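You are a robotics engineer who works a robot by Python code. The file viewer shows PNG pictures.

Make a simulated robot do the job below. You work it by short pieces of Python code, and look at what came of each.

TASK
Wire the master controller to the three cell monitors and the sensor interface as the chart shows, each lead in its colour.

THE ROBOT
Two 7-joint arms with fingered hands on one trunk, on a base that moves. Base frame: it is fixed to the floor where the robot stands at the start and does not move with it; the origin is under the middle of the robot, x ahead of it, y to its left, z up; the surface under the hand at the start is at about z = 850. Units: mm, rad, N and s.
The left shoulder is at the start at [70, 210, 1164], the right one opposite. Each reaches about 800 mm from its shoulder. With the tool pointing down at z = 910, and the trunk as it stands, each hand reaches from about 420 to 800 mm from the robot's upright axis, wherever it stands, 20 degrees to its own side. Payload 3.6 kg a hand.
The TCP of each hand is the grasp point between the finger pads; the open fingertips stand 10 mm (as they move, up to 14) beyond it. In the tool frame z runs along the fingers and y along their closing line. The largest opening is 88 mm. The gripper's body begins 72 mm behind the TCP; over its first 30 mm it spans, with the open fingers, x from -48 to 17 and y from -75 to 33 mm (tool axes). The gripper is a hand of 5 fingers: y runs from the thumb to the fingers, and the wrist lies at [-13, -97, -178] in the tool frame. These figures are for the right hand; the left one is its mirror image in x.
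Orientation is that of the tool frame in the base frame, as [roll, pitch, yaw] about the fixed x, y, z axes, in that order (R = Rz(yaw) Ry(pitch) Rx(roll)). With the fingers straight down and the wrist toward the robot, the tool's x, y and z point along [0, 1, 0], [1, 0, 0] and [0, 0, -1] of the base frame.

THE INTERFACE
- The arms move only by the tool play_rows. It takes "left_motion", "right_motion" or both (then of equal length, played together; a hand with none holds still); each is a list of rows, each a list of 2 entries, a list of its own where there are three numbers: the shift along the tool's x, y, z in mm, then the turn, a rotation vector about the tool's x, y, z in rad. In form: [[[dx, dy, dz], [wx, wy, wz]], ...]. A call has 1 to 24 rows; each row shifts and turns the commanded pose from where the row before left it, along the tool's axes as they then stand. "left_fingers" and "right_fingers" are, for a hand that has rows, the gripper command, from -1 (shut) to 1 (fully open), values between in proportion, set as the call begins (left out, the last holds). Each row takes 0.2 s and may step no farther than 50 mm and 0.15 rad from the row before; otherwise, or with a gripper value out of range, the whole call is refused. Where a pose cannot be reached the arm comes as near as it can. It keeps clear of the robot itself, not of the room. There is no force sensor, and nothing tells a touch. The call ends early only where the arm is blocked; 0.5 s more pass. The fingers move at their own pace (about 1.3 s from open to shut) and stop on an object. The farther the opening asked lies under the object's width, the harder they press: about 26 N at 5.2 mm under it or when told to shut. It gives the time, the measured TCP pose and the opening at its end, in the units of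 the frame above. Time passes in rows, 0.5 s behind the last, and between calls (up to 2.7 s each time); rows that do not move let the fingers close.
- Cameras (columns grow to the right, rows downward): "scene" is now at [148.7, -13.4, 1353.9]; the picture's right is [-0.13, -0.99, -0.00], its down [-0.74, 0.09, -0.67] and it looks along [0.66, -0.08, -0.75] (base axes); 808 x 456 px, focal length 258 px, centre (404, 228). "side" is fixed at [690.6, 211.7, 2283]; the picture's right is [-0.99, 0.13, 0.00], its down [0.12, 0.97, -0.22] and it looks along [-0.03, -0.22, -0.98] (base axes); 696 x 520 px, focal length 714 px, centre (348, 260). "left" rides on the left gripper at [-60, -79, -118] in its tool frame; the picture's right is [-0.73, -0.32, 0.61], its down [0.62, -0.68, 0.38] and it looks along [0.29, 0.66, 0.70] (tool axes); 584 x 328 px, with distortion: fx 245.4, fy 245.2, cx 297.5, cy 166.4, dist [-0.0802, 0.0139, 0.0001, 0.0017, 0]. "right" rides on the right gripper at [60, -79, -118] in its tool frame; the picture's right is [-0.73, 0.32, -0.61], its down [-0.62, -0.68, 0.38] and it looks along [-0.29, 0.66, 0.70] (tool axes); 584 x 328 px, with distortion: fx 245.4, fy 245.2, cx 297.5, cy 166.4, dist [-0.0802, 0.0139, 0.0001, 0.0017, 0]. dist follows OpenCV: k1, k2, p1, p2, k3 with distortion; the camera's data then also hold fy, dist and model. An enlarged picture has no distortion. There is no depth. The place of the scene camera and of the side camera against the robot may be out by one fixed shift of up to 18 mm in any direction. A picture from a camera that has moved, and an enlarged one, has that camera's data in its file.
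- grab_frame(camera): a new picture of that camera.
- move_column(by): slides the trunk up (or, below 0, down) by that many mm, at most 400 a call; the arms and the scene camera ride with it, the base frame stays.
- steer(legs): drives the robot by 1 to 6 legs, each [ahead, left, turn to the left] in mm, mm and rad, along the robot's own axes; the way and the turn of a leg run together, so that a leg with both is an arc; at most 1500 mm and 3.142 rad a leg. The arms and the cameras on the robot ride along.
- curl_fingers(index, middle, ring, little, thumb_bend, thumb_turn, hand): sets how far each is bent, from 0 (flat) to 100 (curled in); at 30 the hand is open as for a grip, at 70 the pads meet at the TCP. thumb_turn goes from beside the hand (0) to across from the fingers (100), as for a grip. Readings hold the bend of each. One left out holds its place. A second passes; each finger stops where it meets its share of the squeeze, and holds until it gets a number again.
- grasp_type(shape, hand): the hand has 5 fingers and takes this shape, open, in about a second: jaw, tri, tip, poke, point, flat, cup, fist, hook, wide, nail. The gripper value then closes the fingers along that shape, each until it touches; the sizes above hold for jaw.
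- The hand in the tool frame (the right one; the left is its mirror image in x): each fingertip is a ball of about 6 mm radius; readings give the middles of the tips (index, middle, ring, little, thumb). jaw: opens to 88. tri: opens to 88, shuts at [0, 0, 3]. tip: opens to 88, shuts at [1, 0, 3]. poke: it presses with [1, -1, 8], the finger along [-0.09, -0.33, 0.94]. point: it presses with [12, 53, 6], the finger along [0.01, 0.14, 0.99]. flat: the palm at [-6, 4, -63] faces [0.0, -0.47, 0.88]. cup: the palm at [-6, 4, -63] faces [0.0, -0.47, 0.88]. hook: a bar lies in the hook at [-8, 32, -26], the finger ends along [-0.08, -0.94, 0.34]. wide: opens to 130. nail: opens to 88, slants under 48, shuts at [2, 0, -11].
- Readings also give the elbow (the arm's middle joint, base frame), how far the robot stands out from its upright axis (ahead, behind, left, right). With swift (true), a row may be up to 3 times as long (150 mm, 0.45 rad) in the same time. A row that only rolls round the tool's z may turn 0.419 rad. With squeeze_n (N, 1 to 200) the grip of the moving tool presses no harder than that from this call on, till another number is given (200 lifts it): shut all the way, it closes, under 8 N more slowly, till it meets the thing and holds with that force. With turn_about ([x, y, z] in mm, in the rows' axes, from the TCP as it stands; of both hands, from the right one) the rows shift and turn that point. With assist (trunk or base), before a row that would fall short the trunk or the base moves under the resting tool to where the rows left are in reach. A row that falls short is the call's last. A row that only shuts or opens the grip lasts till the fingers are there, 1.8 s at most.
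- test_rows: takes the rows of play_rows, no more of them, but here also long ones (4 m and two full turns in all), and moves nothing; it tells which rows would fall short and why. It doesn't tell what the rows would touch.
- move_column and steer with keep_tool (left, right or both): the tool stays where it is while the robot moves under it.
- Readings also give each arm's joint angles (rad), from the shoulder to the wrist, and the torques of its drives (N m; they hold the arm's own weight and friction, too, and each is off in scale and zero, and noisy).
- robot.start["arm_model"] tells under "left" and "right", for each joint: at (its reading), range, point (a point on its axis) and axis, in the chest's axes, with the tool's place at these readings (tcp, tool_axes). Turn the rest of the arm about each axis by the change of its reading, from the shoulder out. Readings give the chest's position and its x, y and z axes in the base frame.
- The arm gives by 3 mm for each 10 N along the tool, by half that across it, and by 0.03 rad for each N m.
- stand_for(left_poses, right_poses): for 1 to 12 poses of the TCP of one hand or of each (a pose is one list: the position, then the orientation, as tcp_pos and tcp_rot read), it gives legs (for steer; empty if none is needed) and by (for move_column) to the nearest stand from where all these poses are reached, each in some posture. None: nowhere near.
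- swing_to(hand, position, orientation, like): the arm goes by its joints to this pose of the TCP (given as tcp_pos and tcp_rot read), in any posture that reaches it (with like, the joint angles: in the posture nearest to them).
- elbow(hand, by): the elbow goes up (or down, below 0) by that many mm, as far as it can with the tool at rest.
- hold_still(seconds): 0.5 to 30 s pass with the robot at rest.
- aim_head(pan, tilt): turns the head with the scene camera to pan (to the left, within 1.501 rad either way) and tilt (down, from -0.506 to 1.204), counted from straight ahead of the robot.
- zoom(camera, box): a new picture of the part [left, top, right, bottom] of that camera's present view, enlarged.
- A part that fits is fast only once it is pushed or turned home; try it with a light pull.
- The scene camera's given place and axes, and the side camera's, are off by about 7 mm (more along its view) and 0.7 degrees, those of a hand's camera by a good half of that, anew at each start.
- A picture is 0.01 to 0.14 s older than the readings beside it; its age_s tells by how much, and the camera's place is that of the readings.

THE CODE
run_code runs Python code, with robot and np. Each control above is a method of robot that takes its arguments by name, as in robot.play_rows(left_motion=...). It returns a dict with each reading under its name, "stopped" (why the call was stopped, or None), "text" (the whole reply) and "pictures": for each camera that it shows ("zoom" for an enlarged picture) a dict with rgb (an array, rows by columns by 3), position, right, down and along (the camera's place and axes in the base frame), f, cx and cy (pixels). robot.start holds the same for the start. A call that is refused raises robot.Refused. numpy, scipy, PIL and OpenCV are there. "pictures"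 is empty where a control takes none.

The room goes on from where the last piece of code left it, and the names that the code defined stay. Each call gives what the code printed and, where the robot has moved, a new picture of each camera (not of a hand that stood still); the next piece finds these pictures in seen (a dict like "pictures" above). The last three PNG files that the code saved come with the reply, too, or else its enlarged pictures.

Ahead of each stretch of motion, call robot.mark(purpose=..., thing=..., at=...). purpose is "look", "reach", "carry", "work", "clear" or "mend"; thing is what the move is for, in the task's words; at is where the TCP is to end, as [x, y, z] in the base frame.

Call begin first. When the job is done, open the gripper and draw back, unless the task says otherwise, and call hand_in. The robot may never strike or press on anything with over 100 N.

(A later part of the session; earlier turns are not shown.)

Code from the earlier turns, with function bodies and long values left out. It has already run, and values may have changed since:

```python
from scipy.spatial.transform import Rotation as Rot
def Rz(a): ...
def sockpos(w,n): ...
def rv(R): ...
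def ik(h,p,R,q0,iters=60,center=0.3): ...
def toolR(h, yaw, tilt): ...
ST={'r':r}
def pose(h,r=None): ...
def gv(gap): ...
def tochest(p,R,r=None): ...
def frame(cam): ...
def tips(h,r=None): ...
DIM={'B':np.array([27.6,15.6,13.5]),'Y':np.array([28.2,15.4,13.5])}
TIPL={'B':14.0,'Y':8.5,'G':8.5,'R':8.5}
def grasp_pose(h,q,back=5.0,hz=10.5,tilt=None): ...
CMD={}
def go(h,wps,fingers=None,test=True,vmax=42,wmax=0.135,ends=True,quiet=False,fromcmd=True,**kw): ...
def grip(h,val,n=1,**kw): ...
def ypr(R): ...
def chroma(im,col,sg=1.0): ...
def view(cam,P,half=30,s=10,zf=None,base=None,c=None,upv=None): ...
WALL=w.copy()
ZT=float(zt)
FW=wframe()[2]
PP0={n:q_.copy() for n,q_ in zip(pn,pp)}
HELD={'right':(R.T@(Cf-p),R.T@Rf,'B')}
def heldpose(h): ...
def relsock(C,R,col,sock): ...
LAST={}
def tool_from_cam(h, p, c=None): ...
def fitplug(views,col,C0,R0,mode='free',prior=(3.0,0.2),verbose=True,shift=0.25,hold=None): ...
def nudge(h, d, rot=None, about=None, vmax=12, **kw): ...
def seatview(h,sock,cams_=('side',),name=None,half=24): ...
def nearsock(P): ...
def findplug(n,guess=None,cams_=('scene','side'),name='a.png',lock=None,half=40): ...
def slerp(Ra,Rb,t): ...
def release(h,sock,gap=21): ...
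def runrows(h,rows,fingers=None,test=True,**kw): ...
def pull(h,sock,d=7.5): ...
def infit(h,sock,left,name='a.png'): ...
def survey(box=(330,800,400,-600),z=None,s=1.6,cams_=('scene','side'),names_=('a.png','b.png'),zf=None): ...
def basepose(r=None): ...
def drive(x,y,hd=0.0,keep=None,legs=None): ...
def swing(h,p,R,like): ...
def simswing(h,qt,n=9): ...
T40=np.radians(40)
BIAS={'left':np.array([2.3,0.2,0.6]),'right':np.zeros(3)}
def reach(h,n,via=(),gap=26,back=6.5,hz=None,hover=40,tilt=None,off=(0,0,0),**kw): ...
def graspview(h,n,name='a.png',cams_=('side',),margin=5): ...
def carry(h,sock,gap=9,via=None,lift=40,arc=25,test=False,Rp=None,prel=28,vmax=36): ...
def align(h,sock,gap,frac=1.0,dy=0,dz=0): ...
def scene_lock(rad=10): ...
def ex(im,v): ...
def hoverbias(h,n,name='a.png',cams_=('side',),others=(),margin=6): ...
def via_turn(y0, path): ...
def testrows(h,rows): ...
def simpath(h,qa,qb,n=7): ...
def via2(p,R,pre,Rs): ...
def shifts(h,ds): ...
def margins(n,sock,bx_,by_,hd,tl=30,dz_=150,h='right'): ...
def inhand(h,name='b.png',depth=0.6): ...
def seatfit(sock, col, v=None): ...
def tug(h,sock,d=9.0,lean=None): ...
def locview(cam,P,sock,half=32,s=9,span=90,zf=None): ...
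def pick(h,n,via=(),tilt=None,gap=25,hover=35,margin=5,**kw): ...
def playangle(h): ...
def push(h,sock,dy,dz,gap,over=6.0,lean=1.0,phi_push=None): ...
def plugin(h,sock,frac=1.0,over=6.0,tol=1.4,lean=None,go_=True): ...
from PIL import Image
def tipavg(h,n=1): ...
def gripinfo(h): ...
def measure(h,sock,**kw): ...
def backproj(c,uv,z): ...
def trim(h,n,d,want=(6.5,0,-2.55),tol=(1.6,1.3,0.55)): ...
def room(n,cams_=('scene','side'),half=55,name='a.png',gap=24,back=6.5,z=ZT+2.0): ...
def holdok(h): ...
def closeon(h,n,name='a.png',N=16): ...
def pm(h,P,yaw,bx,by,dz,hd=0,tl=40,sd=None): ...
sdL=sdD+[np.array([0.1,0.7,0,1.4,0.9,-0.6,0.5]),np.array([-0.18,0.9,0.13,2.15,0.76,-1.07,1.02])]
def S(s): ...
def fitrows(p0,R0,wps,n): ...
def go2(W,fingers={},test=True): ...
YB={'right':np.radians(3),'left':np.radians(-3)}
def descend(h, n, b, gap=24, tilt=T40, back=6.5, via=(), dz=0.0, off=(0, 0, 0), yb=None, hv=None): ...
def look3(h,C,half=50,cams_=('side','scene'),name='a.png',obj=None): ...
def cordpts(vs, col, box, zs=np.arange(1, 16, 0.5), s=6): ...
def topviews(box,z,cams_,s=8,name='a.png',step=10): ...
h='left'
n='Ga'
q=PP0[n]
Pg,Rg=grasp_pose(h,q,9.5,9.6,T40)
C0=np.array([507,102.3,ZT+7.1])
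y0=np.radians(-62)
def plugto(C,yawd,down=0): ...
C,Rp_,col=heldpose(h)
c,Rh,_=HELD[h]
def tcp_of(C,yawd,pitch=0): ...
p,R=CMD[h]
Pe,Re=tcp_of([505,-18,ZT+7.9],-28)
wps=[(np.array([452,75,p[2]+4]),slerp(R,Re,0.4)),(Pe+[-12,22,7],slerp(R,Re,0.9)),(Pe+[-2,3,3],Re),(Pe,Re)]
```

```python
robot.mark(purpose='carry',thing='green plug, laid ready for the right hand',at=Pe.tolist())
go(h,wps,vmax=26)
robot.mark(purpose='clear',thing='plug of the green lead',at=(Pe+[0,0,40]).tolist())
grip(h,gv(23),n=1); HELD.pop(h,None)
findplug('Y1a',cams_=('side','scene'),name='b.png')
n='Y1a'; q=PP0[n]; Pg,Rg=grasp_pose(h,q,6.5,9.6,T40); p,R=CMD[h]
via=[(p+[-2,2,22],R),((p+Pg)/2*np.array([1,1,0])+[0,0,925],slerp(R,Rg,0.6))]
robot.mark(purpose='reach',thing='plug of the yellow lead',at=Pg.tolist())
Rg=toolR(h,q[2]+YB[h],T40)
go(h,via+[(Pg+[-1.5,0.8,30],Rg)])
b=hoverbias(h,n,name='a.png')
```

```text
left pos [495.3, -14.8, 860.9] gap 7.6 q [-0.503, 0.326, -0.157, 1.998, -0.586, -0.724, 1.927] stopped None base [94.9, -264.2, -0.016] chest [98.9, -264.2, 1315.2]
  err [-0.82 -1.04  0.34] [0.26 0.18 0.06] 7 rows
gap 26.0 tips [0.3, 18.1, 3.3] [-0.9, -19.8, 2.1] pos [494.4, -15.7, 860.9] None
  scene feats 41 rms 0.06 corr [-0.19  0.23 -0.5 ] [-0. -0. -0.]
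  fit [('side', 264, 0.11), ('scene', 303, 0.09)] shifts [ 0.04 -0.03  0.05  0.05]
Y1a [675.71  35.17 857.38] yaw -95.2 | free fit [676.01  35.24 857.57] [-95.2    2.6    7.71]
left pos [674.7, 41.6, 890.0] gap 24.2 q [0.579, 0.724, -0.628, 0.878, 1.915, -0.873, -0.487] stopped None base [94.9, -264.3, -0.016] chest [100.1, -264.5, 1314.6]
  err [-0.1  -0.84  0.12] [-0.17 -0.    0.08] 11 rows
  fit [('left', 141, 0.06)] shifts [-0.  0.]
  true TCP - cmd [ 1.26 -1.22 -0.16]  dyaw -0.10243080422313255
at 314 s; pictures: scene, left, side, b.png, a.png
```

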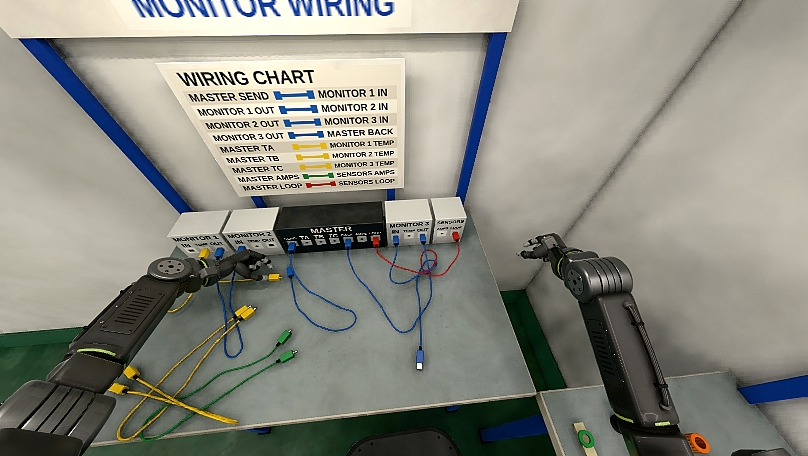

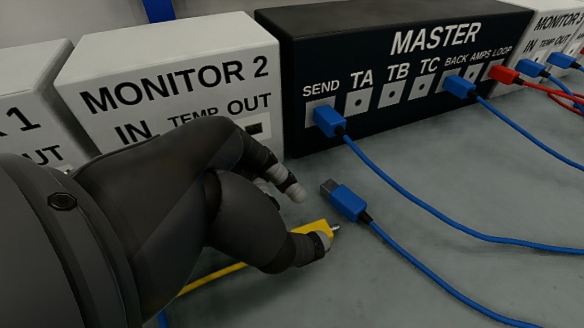

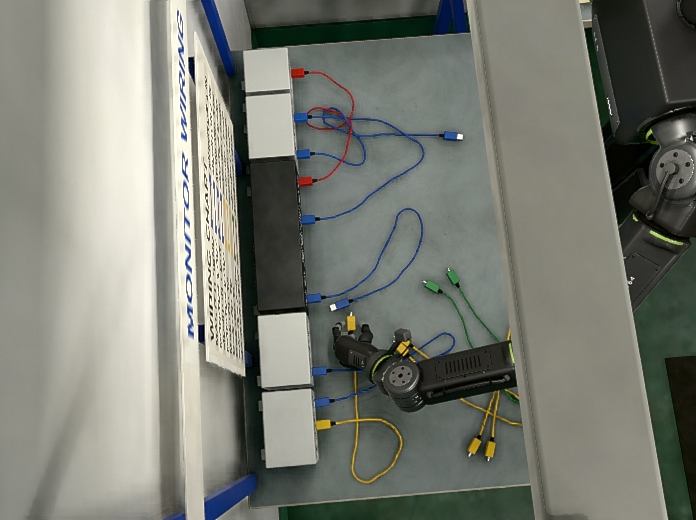

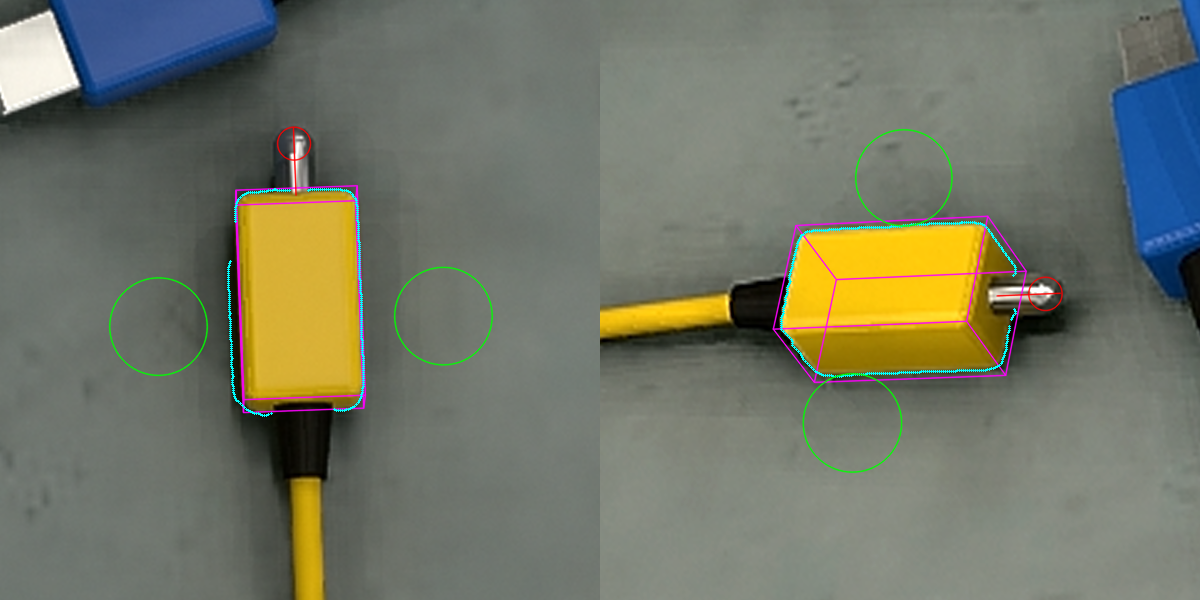

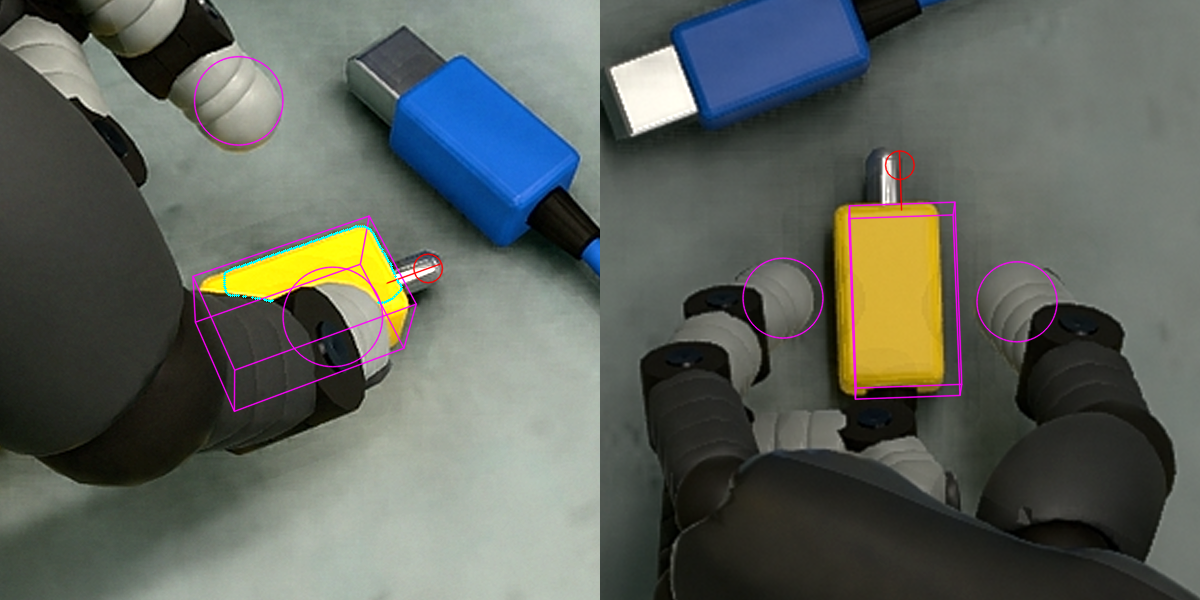

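```python
descend(h,n,b+np.array([0,0,0.4]),gap=None,back=6.0,hv=14)
d=graspview(h,n,'c.png'); print(tips(h)[[0,4]])
if abs(d[0]-6)>4 or abs(d[1])>4 or abs(d[2]+2.5)>3: raise RuntimeError('off')
trim(h,n,d,want=(6.0,0,-2.45),tol=(1.8,1.5,0.65)); closeon(h,n,'b.png',N=24)
```

```text
left pos [674.3, 41.2, 861.0] gap 24.4 q [0.616, 0.63, -0.6, 0.679, 1.93, -0.906, -0.637] stopped None base [94.9, -264.3, -0.016] chest [100.1, -264.6, 1314.6]
  fit [('left', 141, 0.04)] shifts [ 0. -0.]
  plug in tool [-2.58 -0.37  6.37] | plug minus TCP (plug axes) [ 6.04 -0.68 -3.23] | seen minus known [-2.26  1.5   0.19] dyaw 0.2
[[691.95  36.77 858.29]
 [657.23  41.91 859.29]]
  err [ 0.29 -0.79  0.98] [-0.18 -0.09  0.1 ] 1 rows
gap 11.2 tips [-0.9, 10.9, 3.5] [-1.3, -13.3, 2.1] pos [674.1, 41.7, 859.4] None
  fit [('left', 137, 0.24)] shifts [0. 0.]
  held [-4.62  1.44  4.29] was [-3.02  0.31  5.72] turned [-6.78 29.1  -7.15]
  tips in plug axes: index [-3.04  9.48 -2.16] thumb [ -1.72 -14.66  -3.91] play 3.7 gap 11.2
at 318 s; pictures: scene, left, side, c.png, b.png
```

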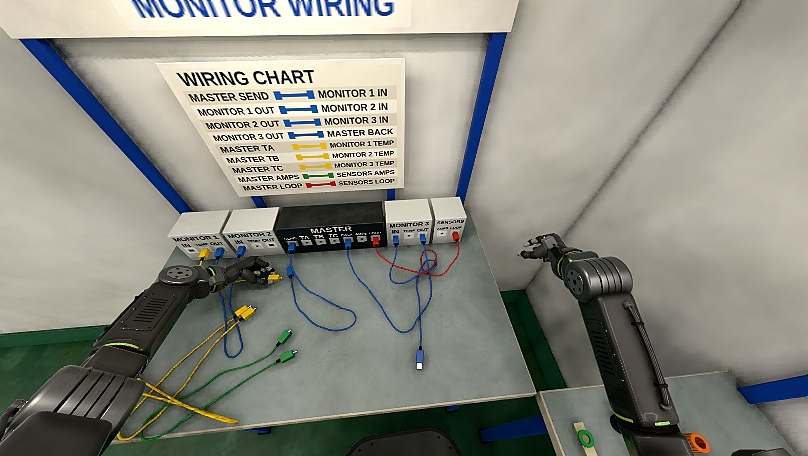

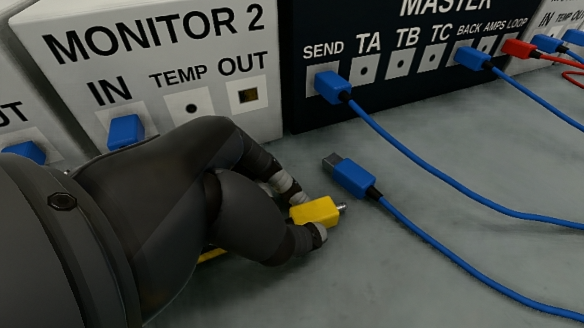

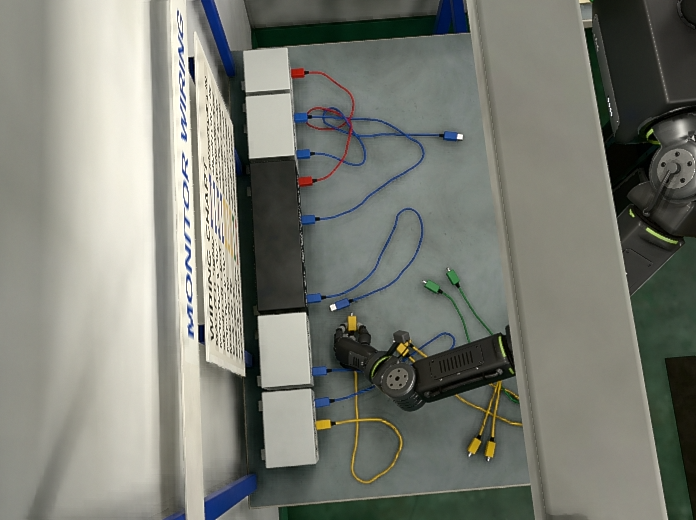

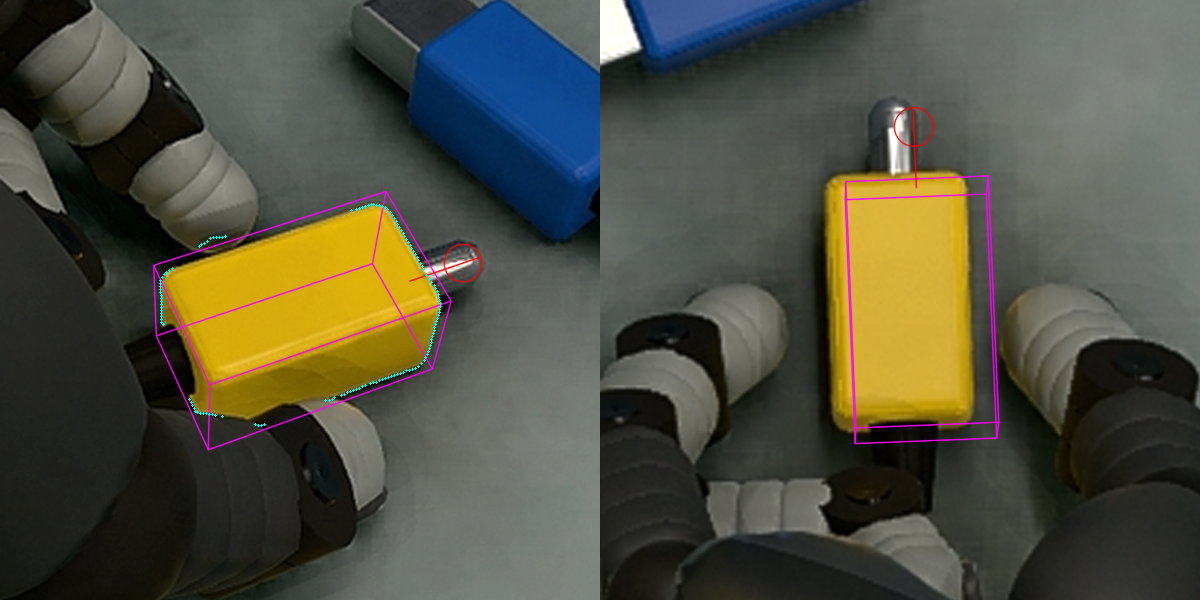

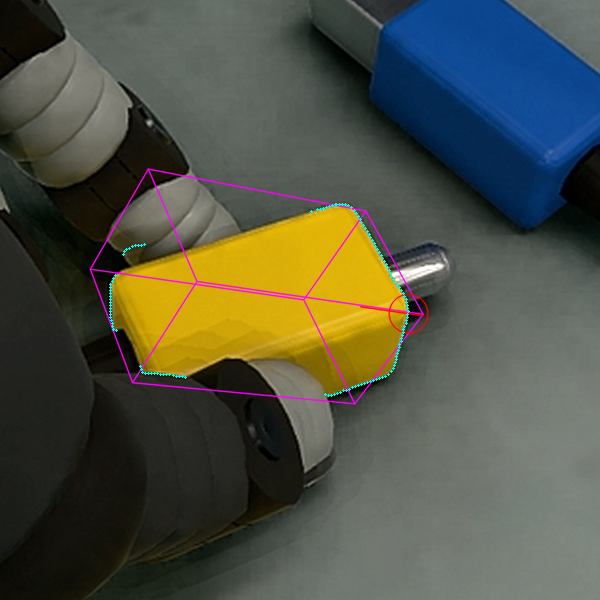

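```python
c,Rh,col=LAST['gv']; base=frame(h); pw,Rw=tool_from_cam(h,base); C0=pw+Rw@np.array([c[0],0,c[2]]); R0=Rw@Rh
v=view(h,C0+R0[:,0]*5,32,300/32,zf=3,base=base); im=v['rgb'].astype(float)
sat=(im.max(2)-im.min(2))/(im.max(2)+1)
cc,ok=chroma(v['rgb'],'Y',1.0)
Image.fromarray(np.hstack([(sat*255).astype(np.uint8),np.clip(cc*ok*1.5,0,255).astype(np.uint8)])).save('a.png')
for uv in((135,252),(150,255),(200,300),(160,360),(350,370),(240,355)): print(uv,im[uv[1],uv[0]],round(sat[uv[1],uv[0]],2),cc[uv[1],uv[0]],ok[uv[1],uv[0]])
```

```text
(135, 252) [56. 49. 19.] 0.65 33.08013 True
(150, 255) [42. 39. 23.] 0.44 18.035986 False
(200, 300) [182. 146.   7.] 0.96 157.17403 True
(160, 360) [156. 123.   1.] 0.99 138.52483 True
(350, 370) [121.  96.   3.] 0.97 105.79368 True
(240, 355) [157. 127.  35.] 0.77 105.48627 True
at 318 s; pictures: a.png
```

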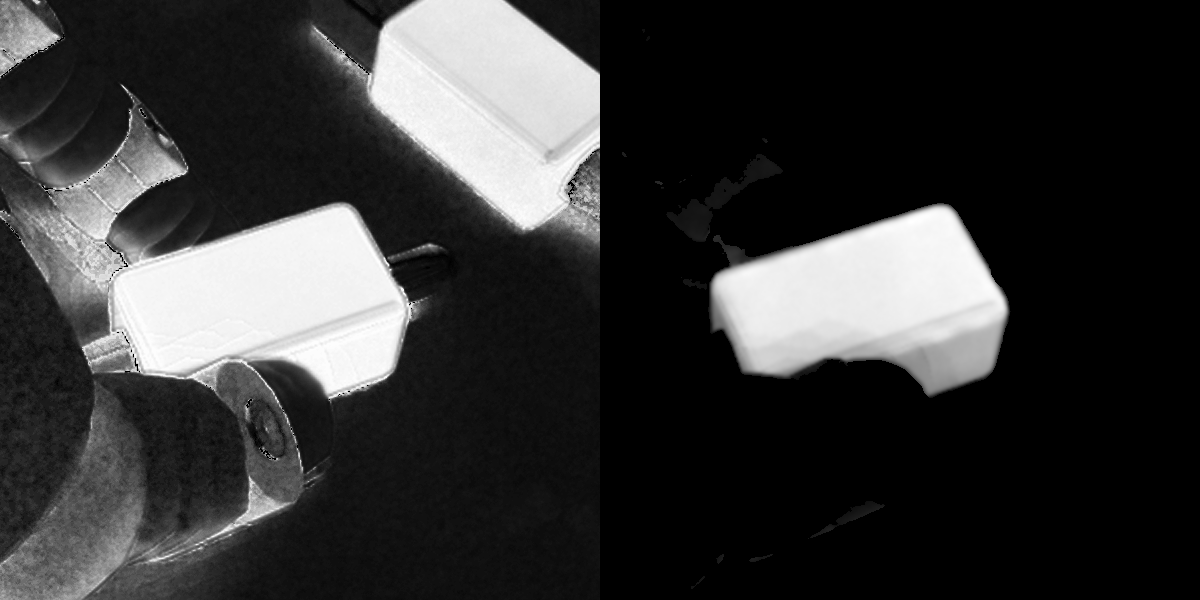

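```python
_chroma=chroma
def chroma(im,col,sg=1.0):
    c,ok=_chroma(im,col,sg); m=ok&(c>12)
    if m.sum()>50:
        H_,W_=c.shape; mid=np.zeros_like(m); mid[H_//4:3*H_//4,W_//4:3*W_//4]=True; mm=m&mid if (m&mid).sum()>50 else m
        ok=ok&(c>(0.3 if col=='Y' else 0.2)*np.percentile(c[mm],70))
    return c,ok
HELD[h]=(np.array([c[0],-0.5,c[2]]),Rh,'Y'); inhand(h,'b.png',depth=0.8); gripinfo(h)
```

```text
fit [('left', 192, 0.04)] shifts [-0.  0.]
  held [-2.29 -0.71  6.25] was [-3.02 -0.5   5.72] turned [ 0.34 -0.   -0.87]
  tips in plug axes: index [-2.4  11.71  1.14] thumb [ -3.91 -12.44   2.61] play 1.4 gap 11.2
at 318 s; pictures: b.png
```

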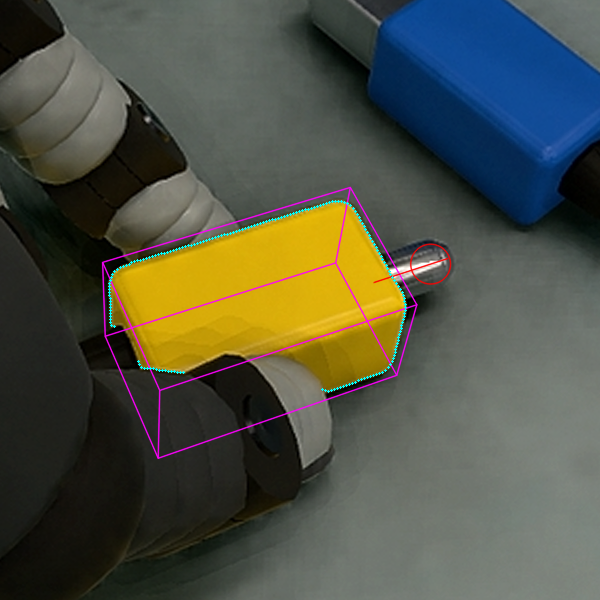

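```python
BIAS['left']=np.array([1.5,-0.8,0.6])
def viaf(p,R,pre,Rs): return [(p+[-2,-4,42],slerp(R,Rs,0.08)),(np.array([668,-12,932]),slerp(R,Rs,0.55)),(pre+[-10,4,16],slerp(R,Rs,0.92))]
rows=carry(h,'TA',gap=8,via=viaf,prel=20,test=True); print(len(rows),robot.test_rows(left_motion=rows)['text'])
carry(h,'TA',gap=8,via=viaf,prel=20)
measure(h,'TA',prior=(1.2,0.12),margin=3.5,depth=0.5)
```

```text
19 every row is in reach
left fingertips at the last pose, as now bent (base frame): [[720.0, -45.0, 903.0], [684.0, -55.0, 932.0], [668.0, -56.0, 928.0], [659.0, -57.0, 926.0], [717.0, -68.0, 904.0]]
left pos [715.7, -55.3, 904.6] gap 9.7 q [0.37, 0.091, -0.387, 1.337, -0.628, -1.283, 2.197] stopped None base [94.9, -264.3, -0.016] chest [99.8, -265.6, 1315.1]
   left wall feats 8 8 rms 0.05 corr [-0.71 -0.66 -0.77] [0.03 0.12 0.02]
  as held: [-7.66 -1.35  2.98] [-0.13 -0.22 -0.29]
  fit [('left', 185, 0.04)] shifts [-0.  0.]
  TIP vs socket [-7.03 -1.61  4.22] ypr [-2.41 -4.58 -5.02] | moved in hand [-0.19  0.69  0.85] turned [-4.83 -4.25 -2.48]
  tips in plug axes: index [-3.82 10.97  2.2 ] thumb [ -3.55 -12.26   3.02] play 2.5 gap 9.7
at 323 s; pictures: scene, left, side, a.png
```

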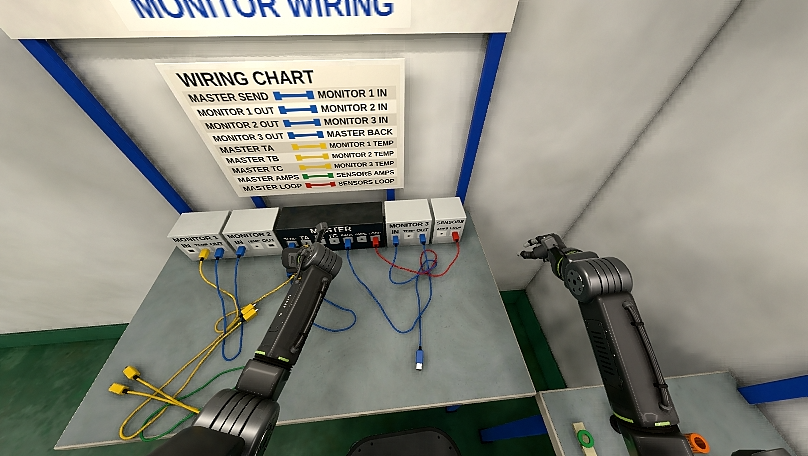

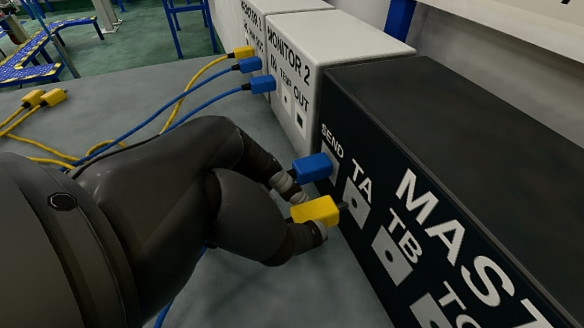

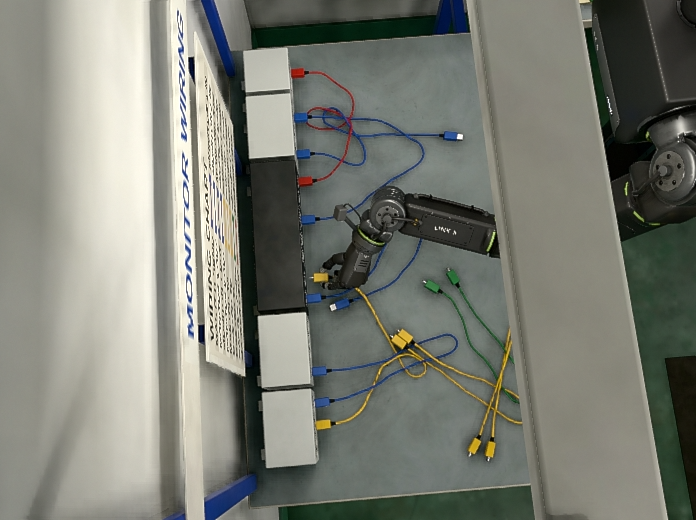

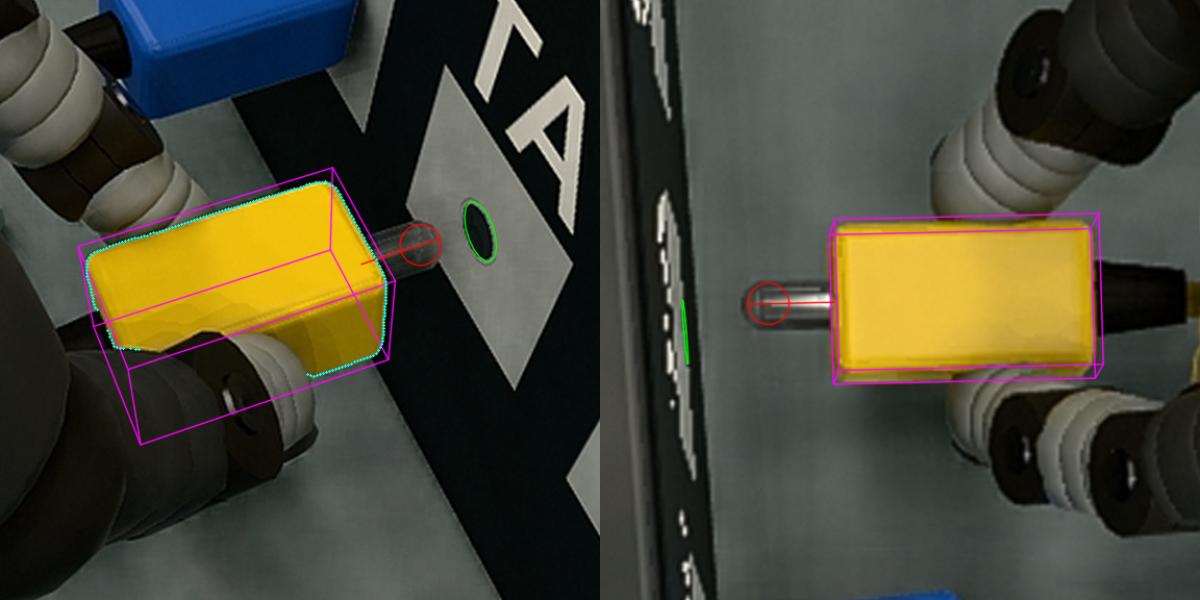

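```python
def align(h,sock,gap,frac=1.0,dy=0,dz=0,rollf=None):
    C,R,col=LAST['C'],LAST['R'],HELD[h][2]; tip=C+R[:,0]*(DIM[col][0]/2+TIPL[col])
    Rd=Rz(WALL[3]); w=Rd.T@rv(Rd@R.T); rf=frac if rollf is None else rollf
    Q=Rot.from_rotvec(Rd@(w*np.array([rf,frac,frac]))).as_matrix(); goal=sockpos(WALL,sock)+Rd@np.array([-gap,dy,dz])
    pw=LAST['pw']; pnew=goal+Q@(pw-tip); p,Rc=CMD[h]
    return p+(pnew-pw),Q@Rc
def qat(h,p,R): 
    pc,Rc=tochest(p,R); q,err,mg,_=ik(h,pc,Rc,ST['r'][h+'_joint angles'],40,center=0.0); return q.round(2),round(err,1)
for rf in (0,1):
    Pn,Rn=align(h,'TA',2.6,0.9,rollf=rf); print(rf,qat(h,Pn,Rn),qat(h,Pn+FW*18,Rn))
```

```text
0 (array([ 0.44,  0.06, -0.37,  1.24, -0.61, -1.34,  2.17]), np.float64(0.0)) (array([ 0.5 ,  0.04, -0.37,  1.13, -0.61, -1.3 ,  2.19]), np.float64(0.0))
1 (array([ 0.45,  0.05, -0.41,  1.2 , -0.69, -1.35,  2.19]), np.float64(0.0)) (array([ 0.52,  0.03, -0.41,  1.09, -0.69, -1.32,  2.21]), np.float64(0.0))
at 323 s; pictures: none, as the robot has not moved
```

```python
def plugin(h,sock,frac=0.9,over=6.0,tol=1.3,lean=None,go_=True,rollf=None,gap=2.6,phi=None):
    pin=HELD[h][2]!='B'
    if go_:
        Pn,Rn=align(h,sock,gap,frac,rollf=rollf); go(h,[(Pn,Rn)],wmax=0.09,vmax=8)
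        e,a=measure(h,sock,depth=0.4,name='b.png',prior=(0.9,0.06),margin=2.2)
    else: e,a=LAST['e'],LAST['a']
    if max(abs(e[1]),abs(e[2]))>tol or np.abs(a[:2]).max()>3.5 or abs(a[2])>(12 if pin else 5): print('NOT PUSHED'); return False
    push(h,sock,-e[1],-e[2],-e[0],over,lean=(1.3 if h=='right' else 0.6) if lean is None else lean,phi_push=phi); seatview(h,sock,name='a.png'); seatfit(sock,HELD[h][2]); return True
plugin(h,'TA',rollf=0.5)
```

```text
left pos [721.0, -55.0, 902.7] gap 9.7 q [0.431, 0.056, -0.394, 1.243, -0.66, -1.349, 2.182] stopped None base [94.9, -264.3, -0.016] chest [100.3, -266.0, 1315.0]
  err [ 0.2  -1.89  1.39] [ 0.02 -0.28 -0.01] 2 rows
   left wall feats 8 7 rms 0.04 corr [ 0.35  0.43 -2.07] [-0.03  0.12  0.  ]
  as held: [-3.4   0.79 -0.51] [-0.09 -0.62 -2.15]
  fit [('left', 192, 0.04)] shifts [-0. -0.]
  TIP vs socket [-3.67 -0.78 -0.81] ypr [-2.88 -1.47 -0.48] | moved in hand [ 0.57 -0.47  0.36] turned [ 1.62 -0.79 -2.8 ]
  tips in plug axes: index [-4.09 11.28  2.59] thumb [ -2.67 -11.87   4.06] play -0.8 gap 9.7
  play -0.8 roll by -1.2
left pos [734.6, -53.3, 904.2] gap 8.0 q [0.499, 0.03, -0.379, 1.134, -0.656, -1.33, 2.197] stopped None base [94.7, -264.2, -0.014] chest [97.1, -264.4, 1315.3]
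  give [-5.27  0.27  1.94] torques [17.09, -2.13, 0.48, 5.85, -0.67, 2.35, 0.28] tips [-1.1, 10.7, 2.5] [4.4, -9.4, 1.3]
  seat TA: out by 4.64 mm, side 3.04, skew -8.3 deg (207 pts)
at 326 s; pictures: scene, left, side, b.png, a.png
```

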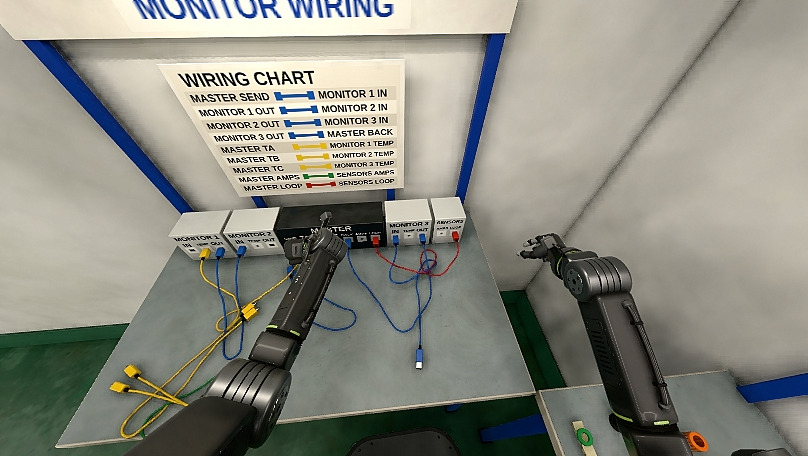

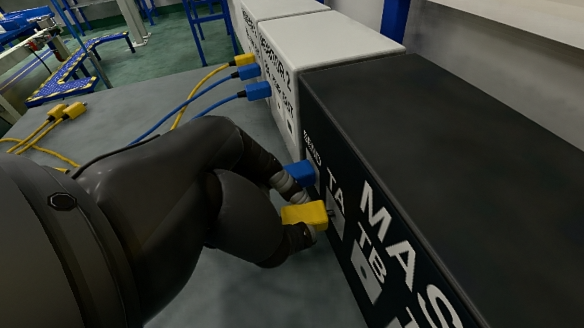

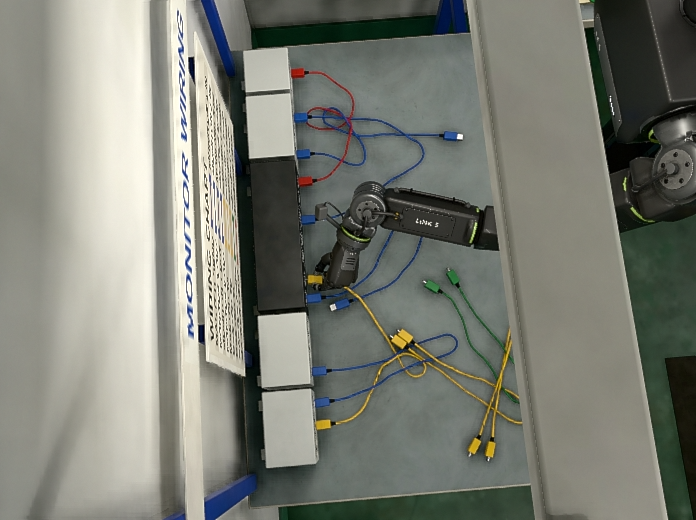

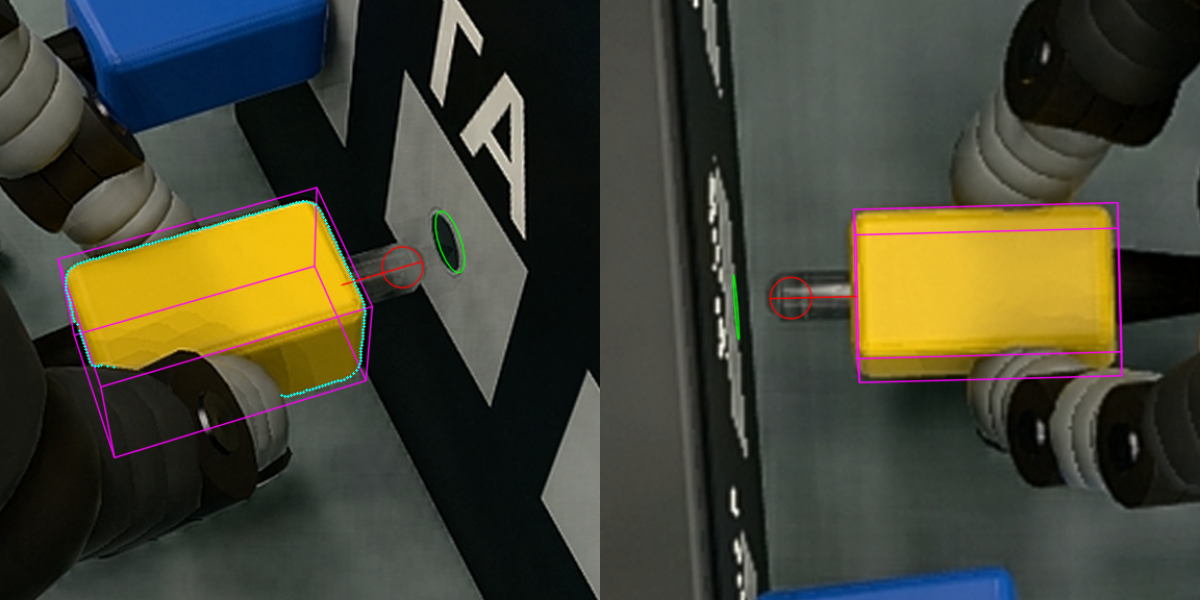

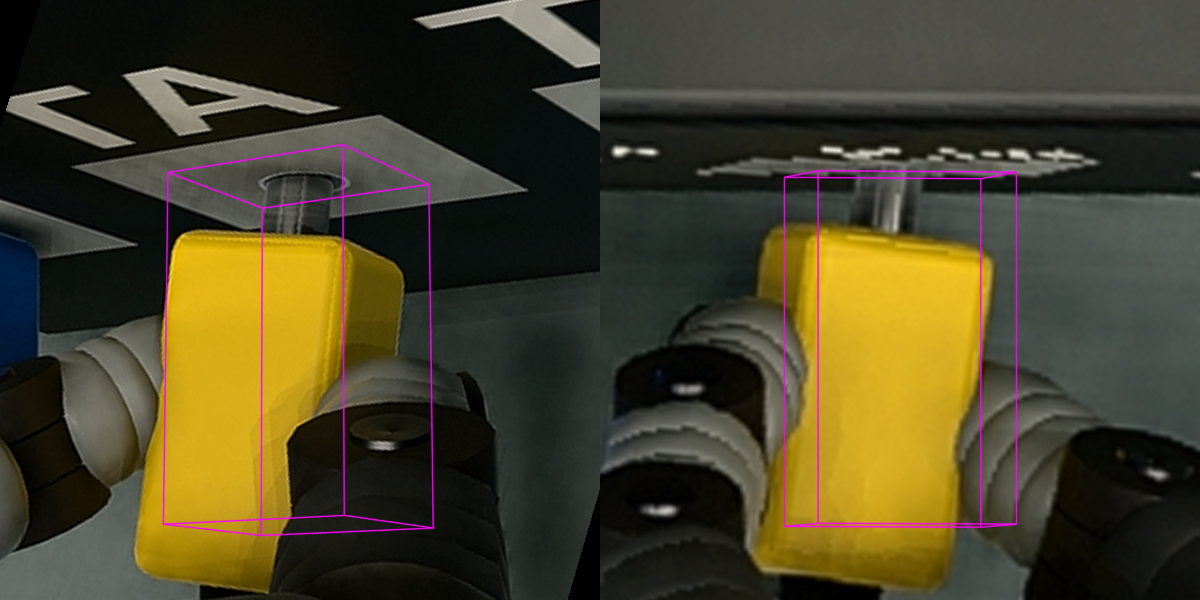

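```python
robot.mark(purpose='work',thing='yellow plug into MASTER TA',at=pose(h)[0].tolist())
shifts(h,[[-3.5,-1.2,0],[-2.0,-2.2,-0.3],[0,-0.8,0],[2.0,0,0],[2.0,0,0],[1.5,0,0]])
seatview(h,'TA',name='a.png'); seatfit('TA','Y')
```

```text
left pos [735.1, -57.3, 903.5] gap 8.2 q [0.501, 0.021, -0.38, 1.127, -0.661, -1.328, 2.203] stopped None base [94.8, -264.3, -0.016] chest [97.0, -264.5, 1315.3]
  give [-4.59  0.5   1.54] torques [16.18, -1.07, 0.53, 6.21, -0.78, 2.06, 0.33] tips [0.2, 9.6, 2.9] [-0.9, -11.5, 2.1]
  seat TA: out by 1.00 mm, side -1.29, skew 4.6 deg (224 pts)
at 328 s; pictures: scene, left, side, a.png
```

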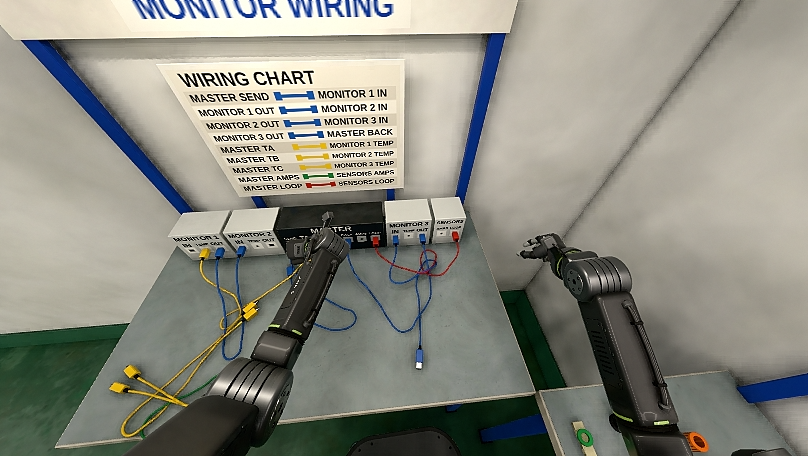

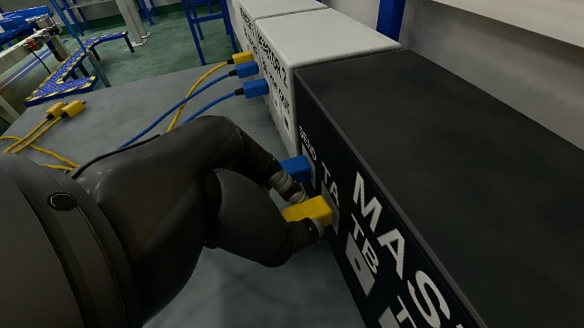

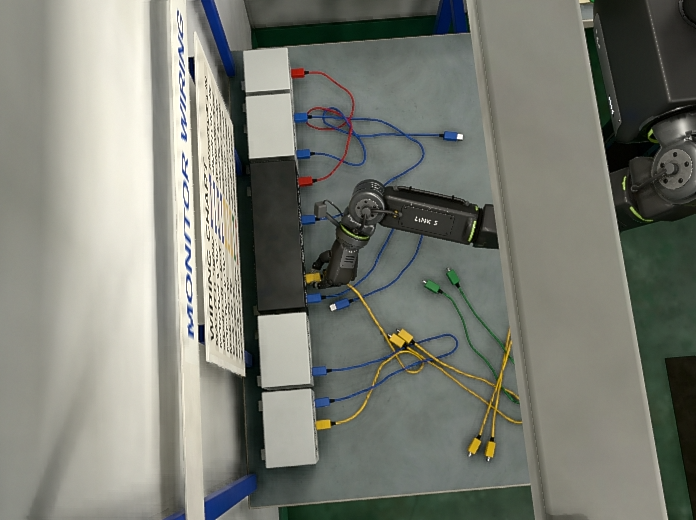

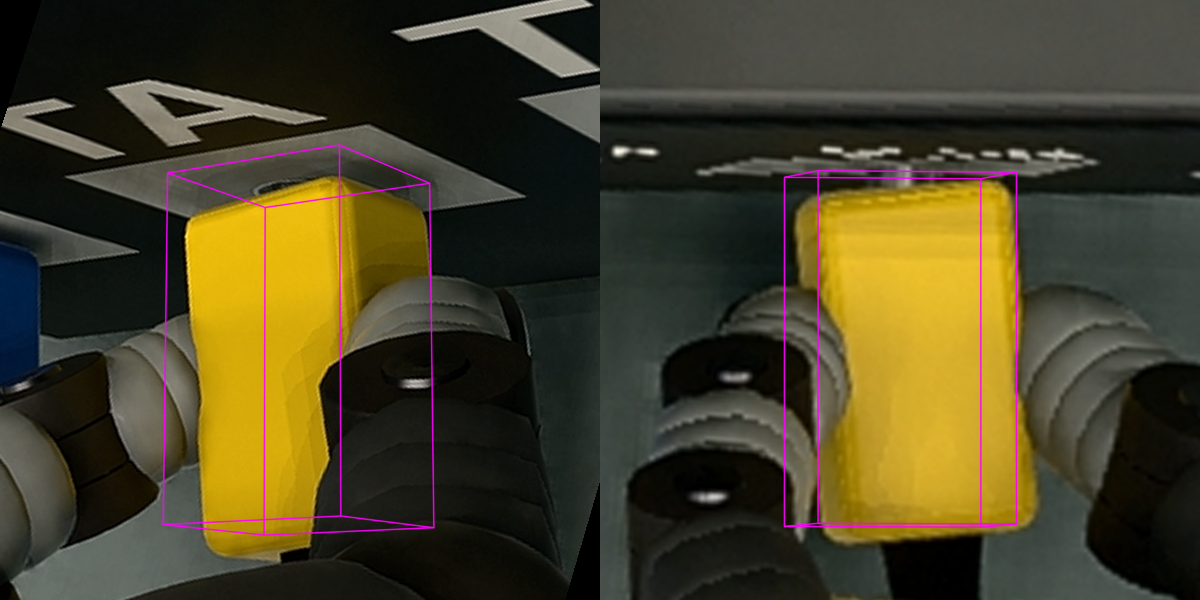

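```python
shifts(h,[[-0.5,0.9,-0.4],[0.5,0.8,-0.4],[0.5,0,0]])
seatview(h,'TA',name='a.png'); seatfit('TA','Y')
```

```text
left pos [736.5, -57.9, 902.7] gap 8.1 q [0.504, 0.021, -0.379, 1.122, -0.661, -1.325, 2.203] stopped None base [94.8, -264.3, -0.016] chest [96.8, -264.8, 1315.3]
  give [-3.66 -1.74  1.54] torques [16.73, 0.05, 1.26, 5.77, -0.89, 1.86, 0.3] tips [-1.1, 10.1, 3.2] [-0.9, -11.5, 2.1]
  seat TA: out by 0.10 mm, side -1.50, skew 5.5 deg (223 pts)
at 329 s; pictures: scene, side, a.png
```

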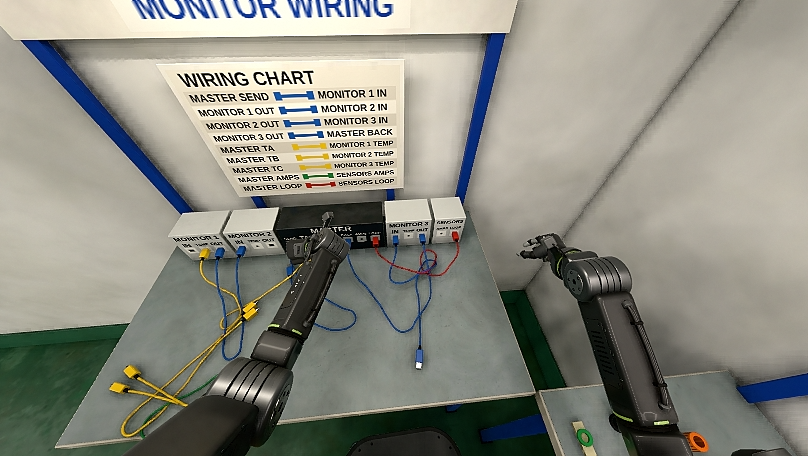

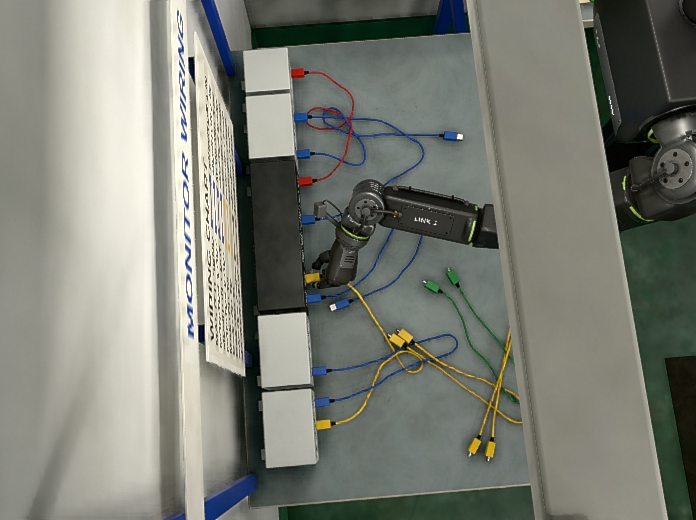

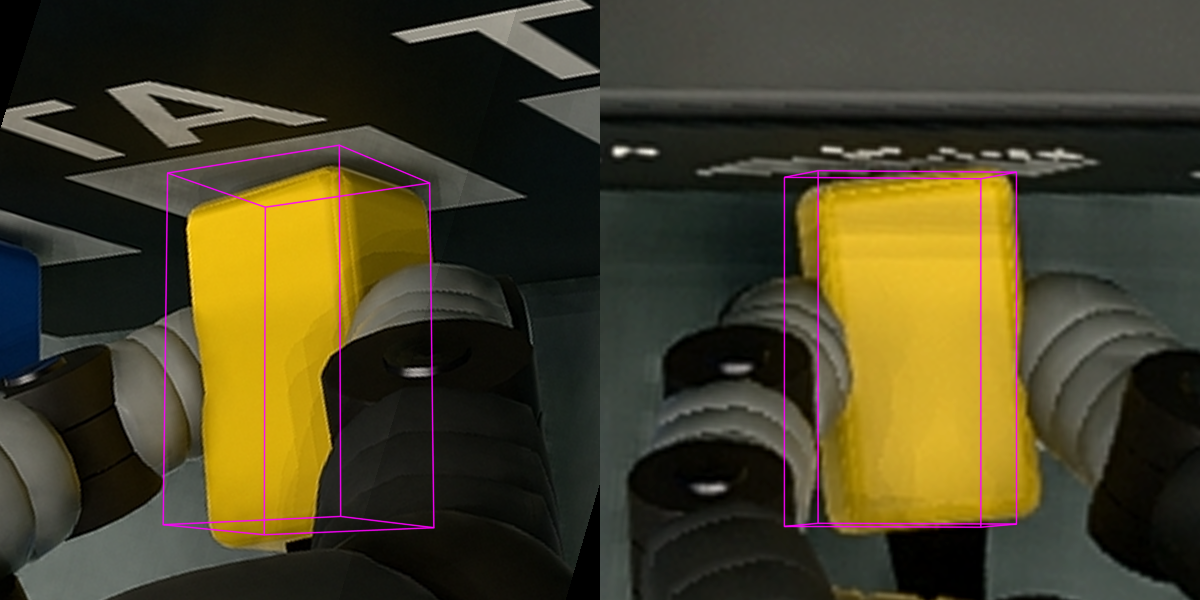

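```python
shifts(h,[[0,1.1,0],[0,1.0,0]])
seatview(h,'TA',name='a.png'); seatfit('TA','Y')
```

```text
left pos [735.4, -57.6, 904.5] gap 8.1 q [0.503, 0.024, -0.377, 1.126, -0.66, -1.321, 2.199] stopped None base [94.8, -264.3, -0.016] chest [99.3, -266.5, 1315.1]
  give [-4.77 -3.59  3.34] torques [15.2, 1.32, 1.79, 5.21, -1.12, 1.4, 0.32] tips [-1.1, 10.1, 3.2] [-0.9, -11.5, 2.1]
  seat TA: out by -0.20 mm, side -0.88, skew 3.6 deg (223 pts)
at 330 s; pictures: scene, side, a.png
```

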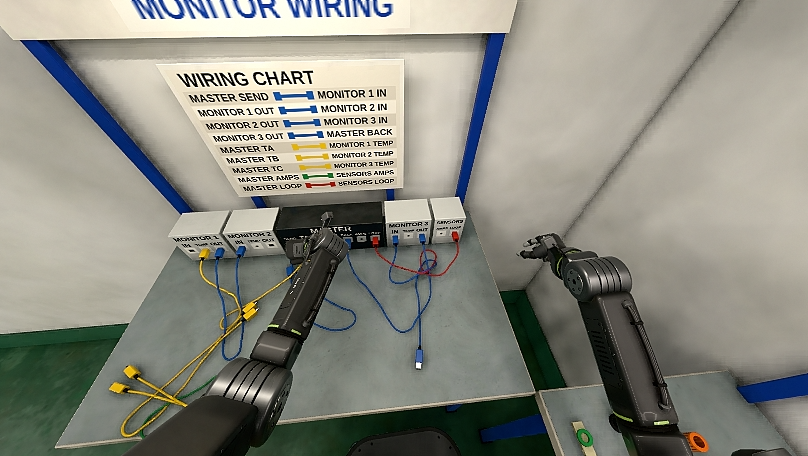

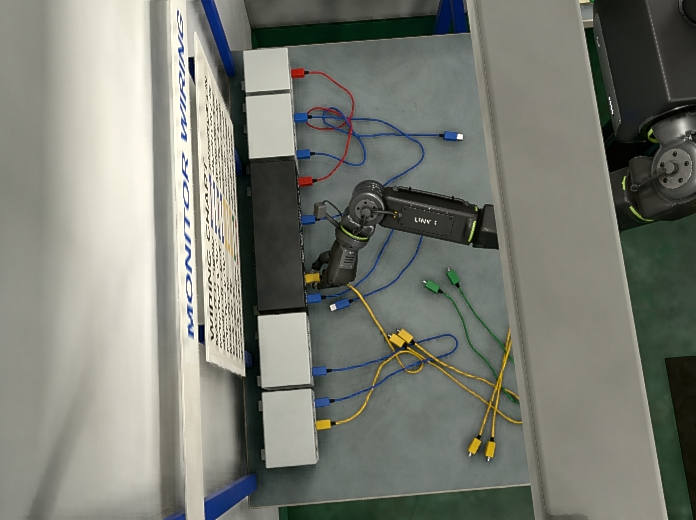

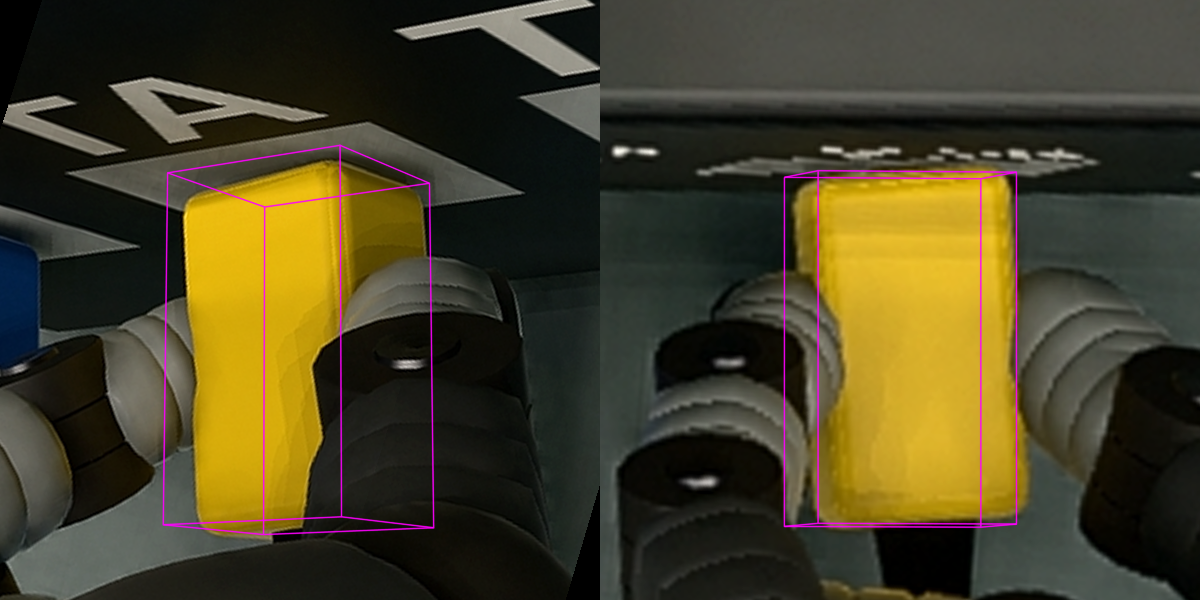

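```python
shifts(h,[[-3.4,-0.4,0.3],[-3.3,-0.5,0.3],[-2.2,-0.3,0]])
seatview(h,'TA',name='a.png'); seatfit('TA','Y')
o=survey((430,760,280,-100),s=3.0,cams_=('side','scene'),names_=('b.png','c.png'))
```

```text
left pos [734.2, -58.0, 902.2] gap 8.1 q [0.476, 0.031, -0.379, 1.171, -0.661, -1.332, 2.192] stopped None base [95.1, -264.3, -0.016] chest [101.1, -266.0, 1315.2]
  give [ 2.95 -2.84  0.44] torques [10.17, 1.55, 1.68, 3.95, -0.84, -0.87, 0.17] tips [-1.1, 10.1, 3.2] [-3.4, -12.1, 2.0]
  seat TA: out by -0.06 mm, side -1.25, skew 5.7 deg (220 pts)
at 331 s; pictures: scene, left, side, a.png, b.png, c.png
```

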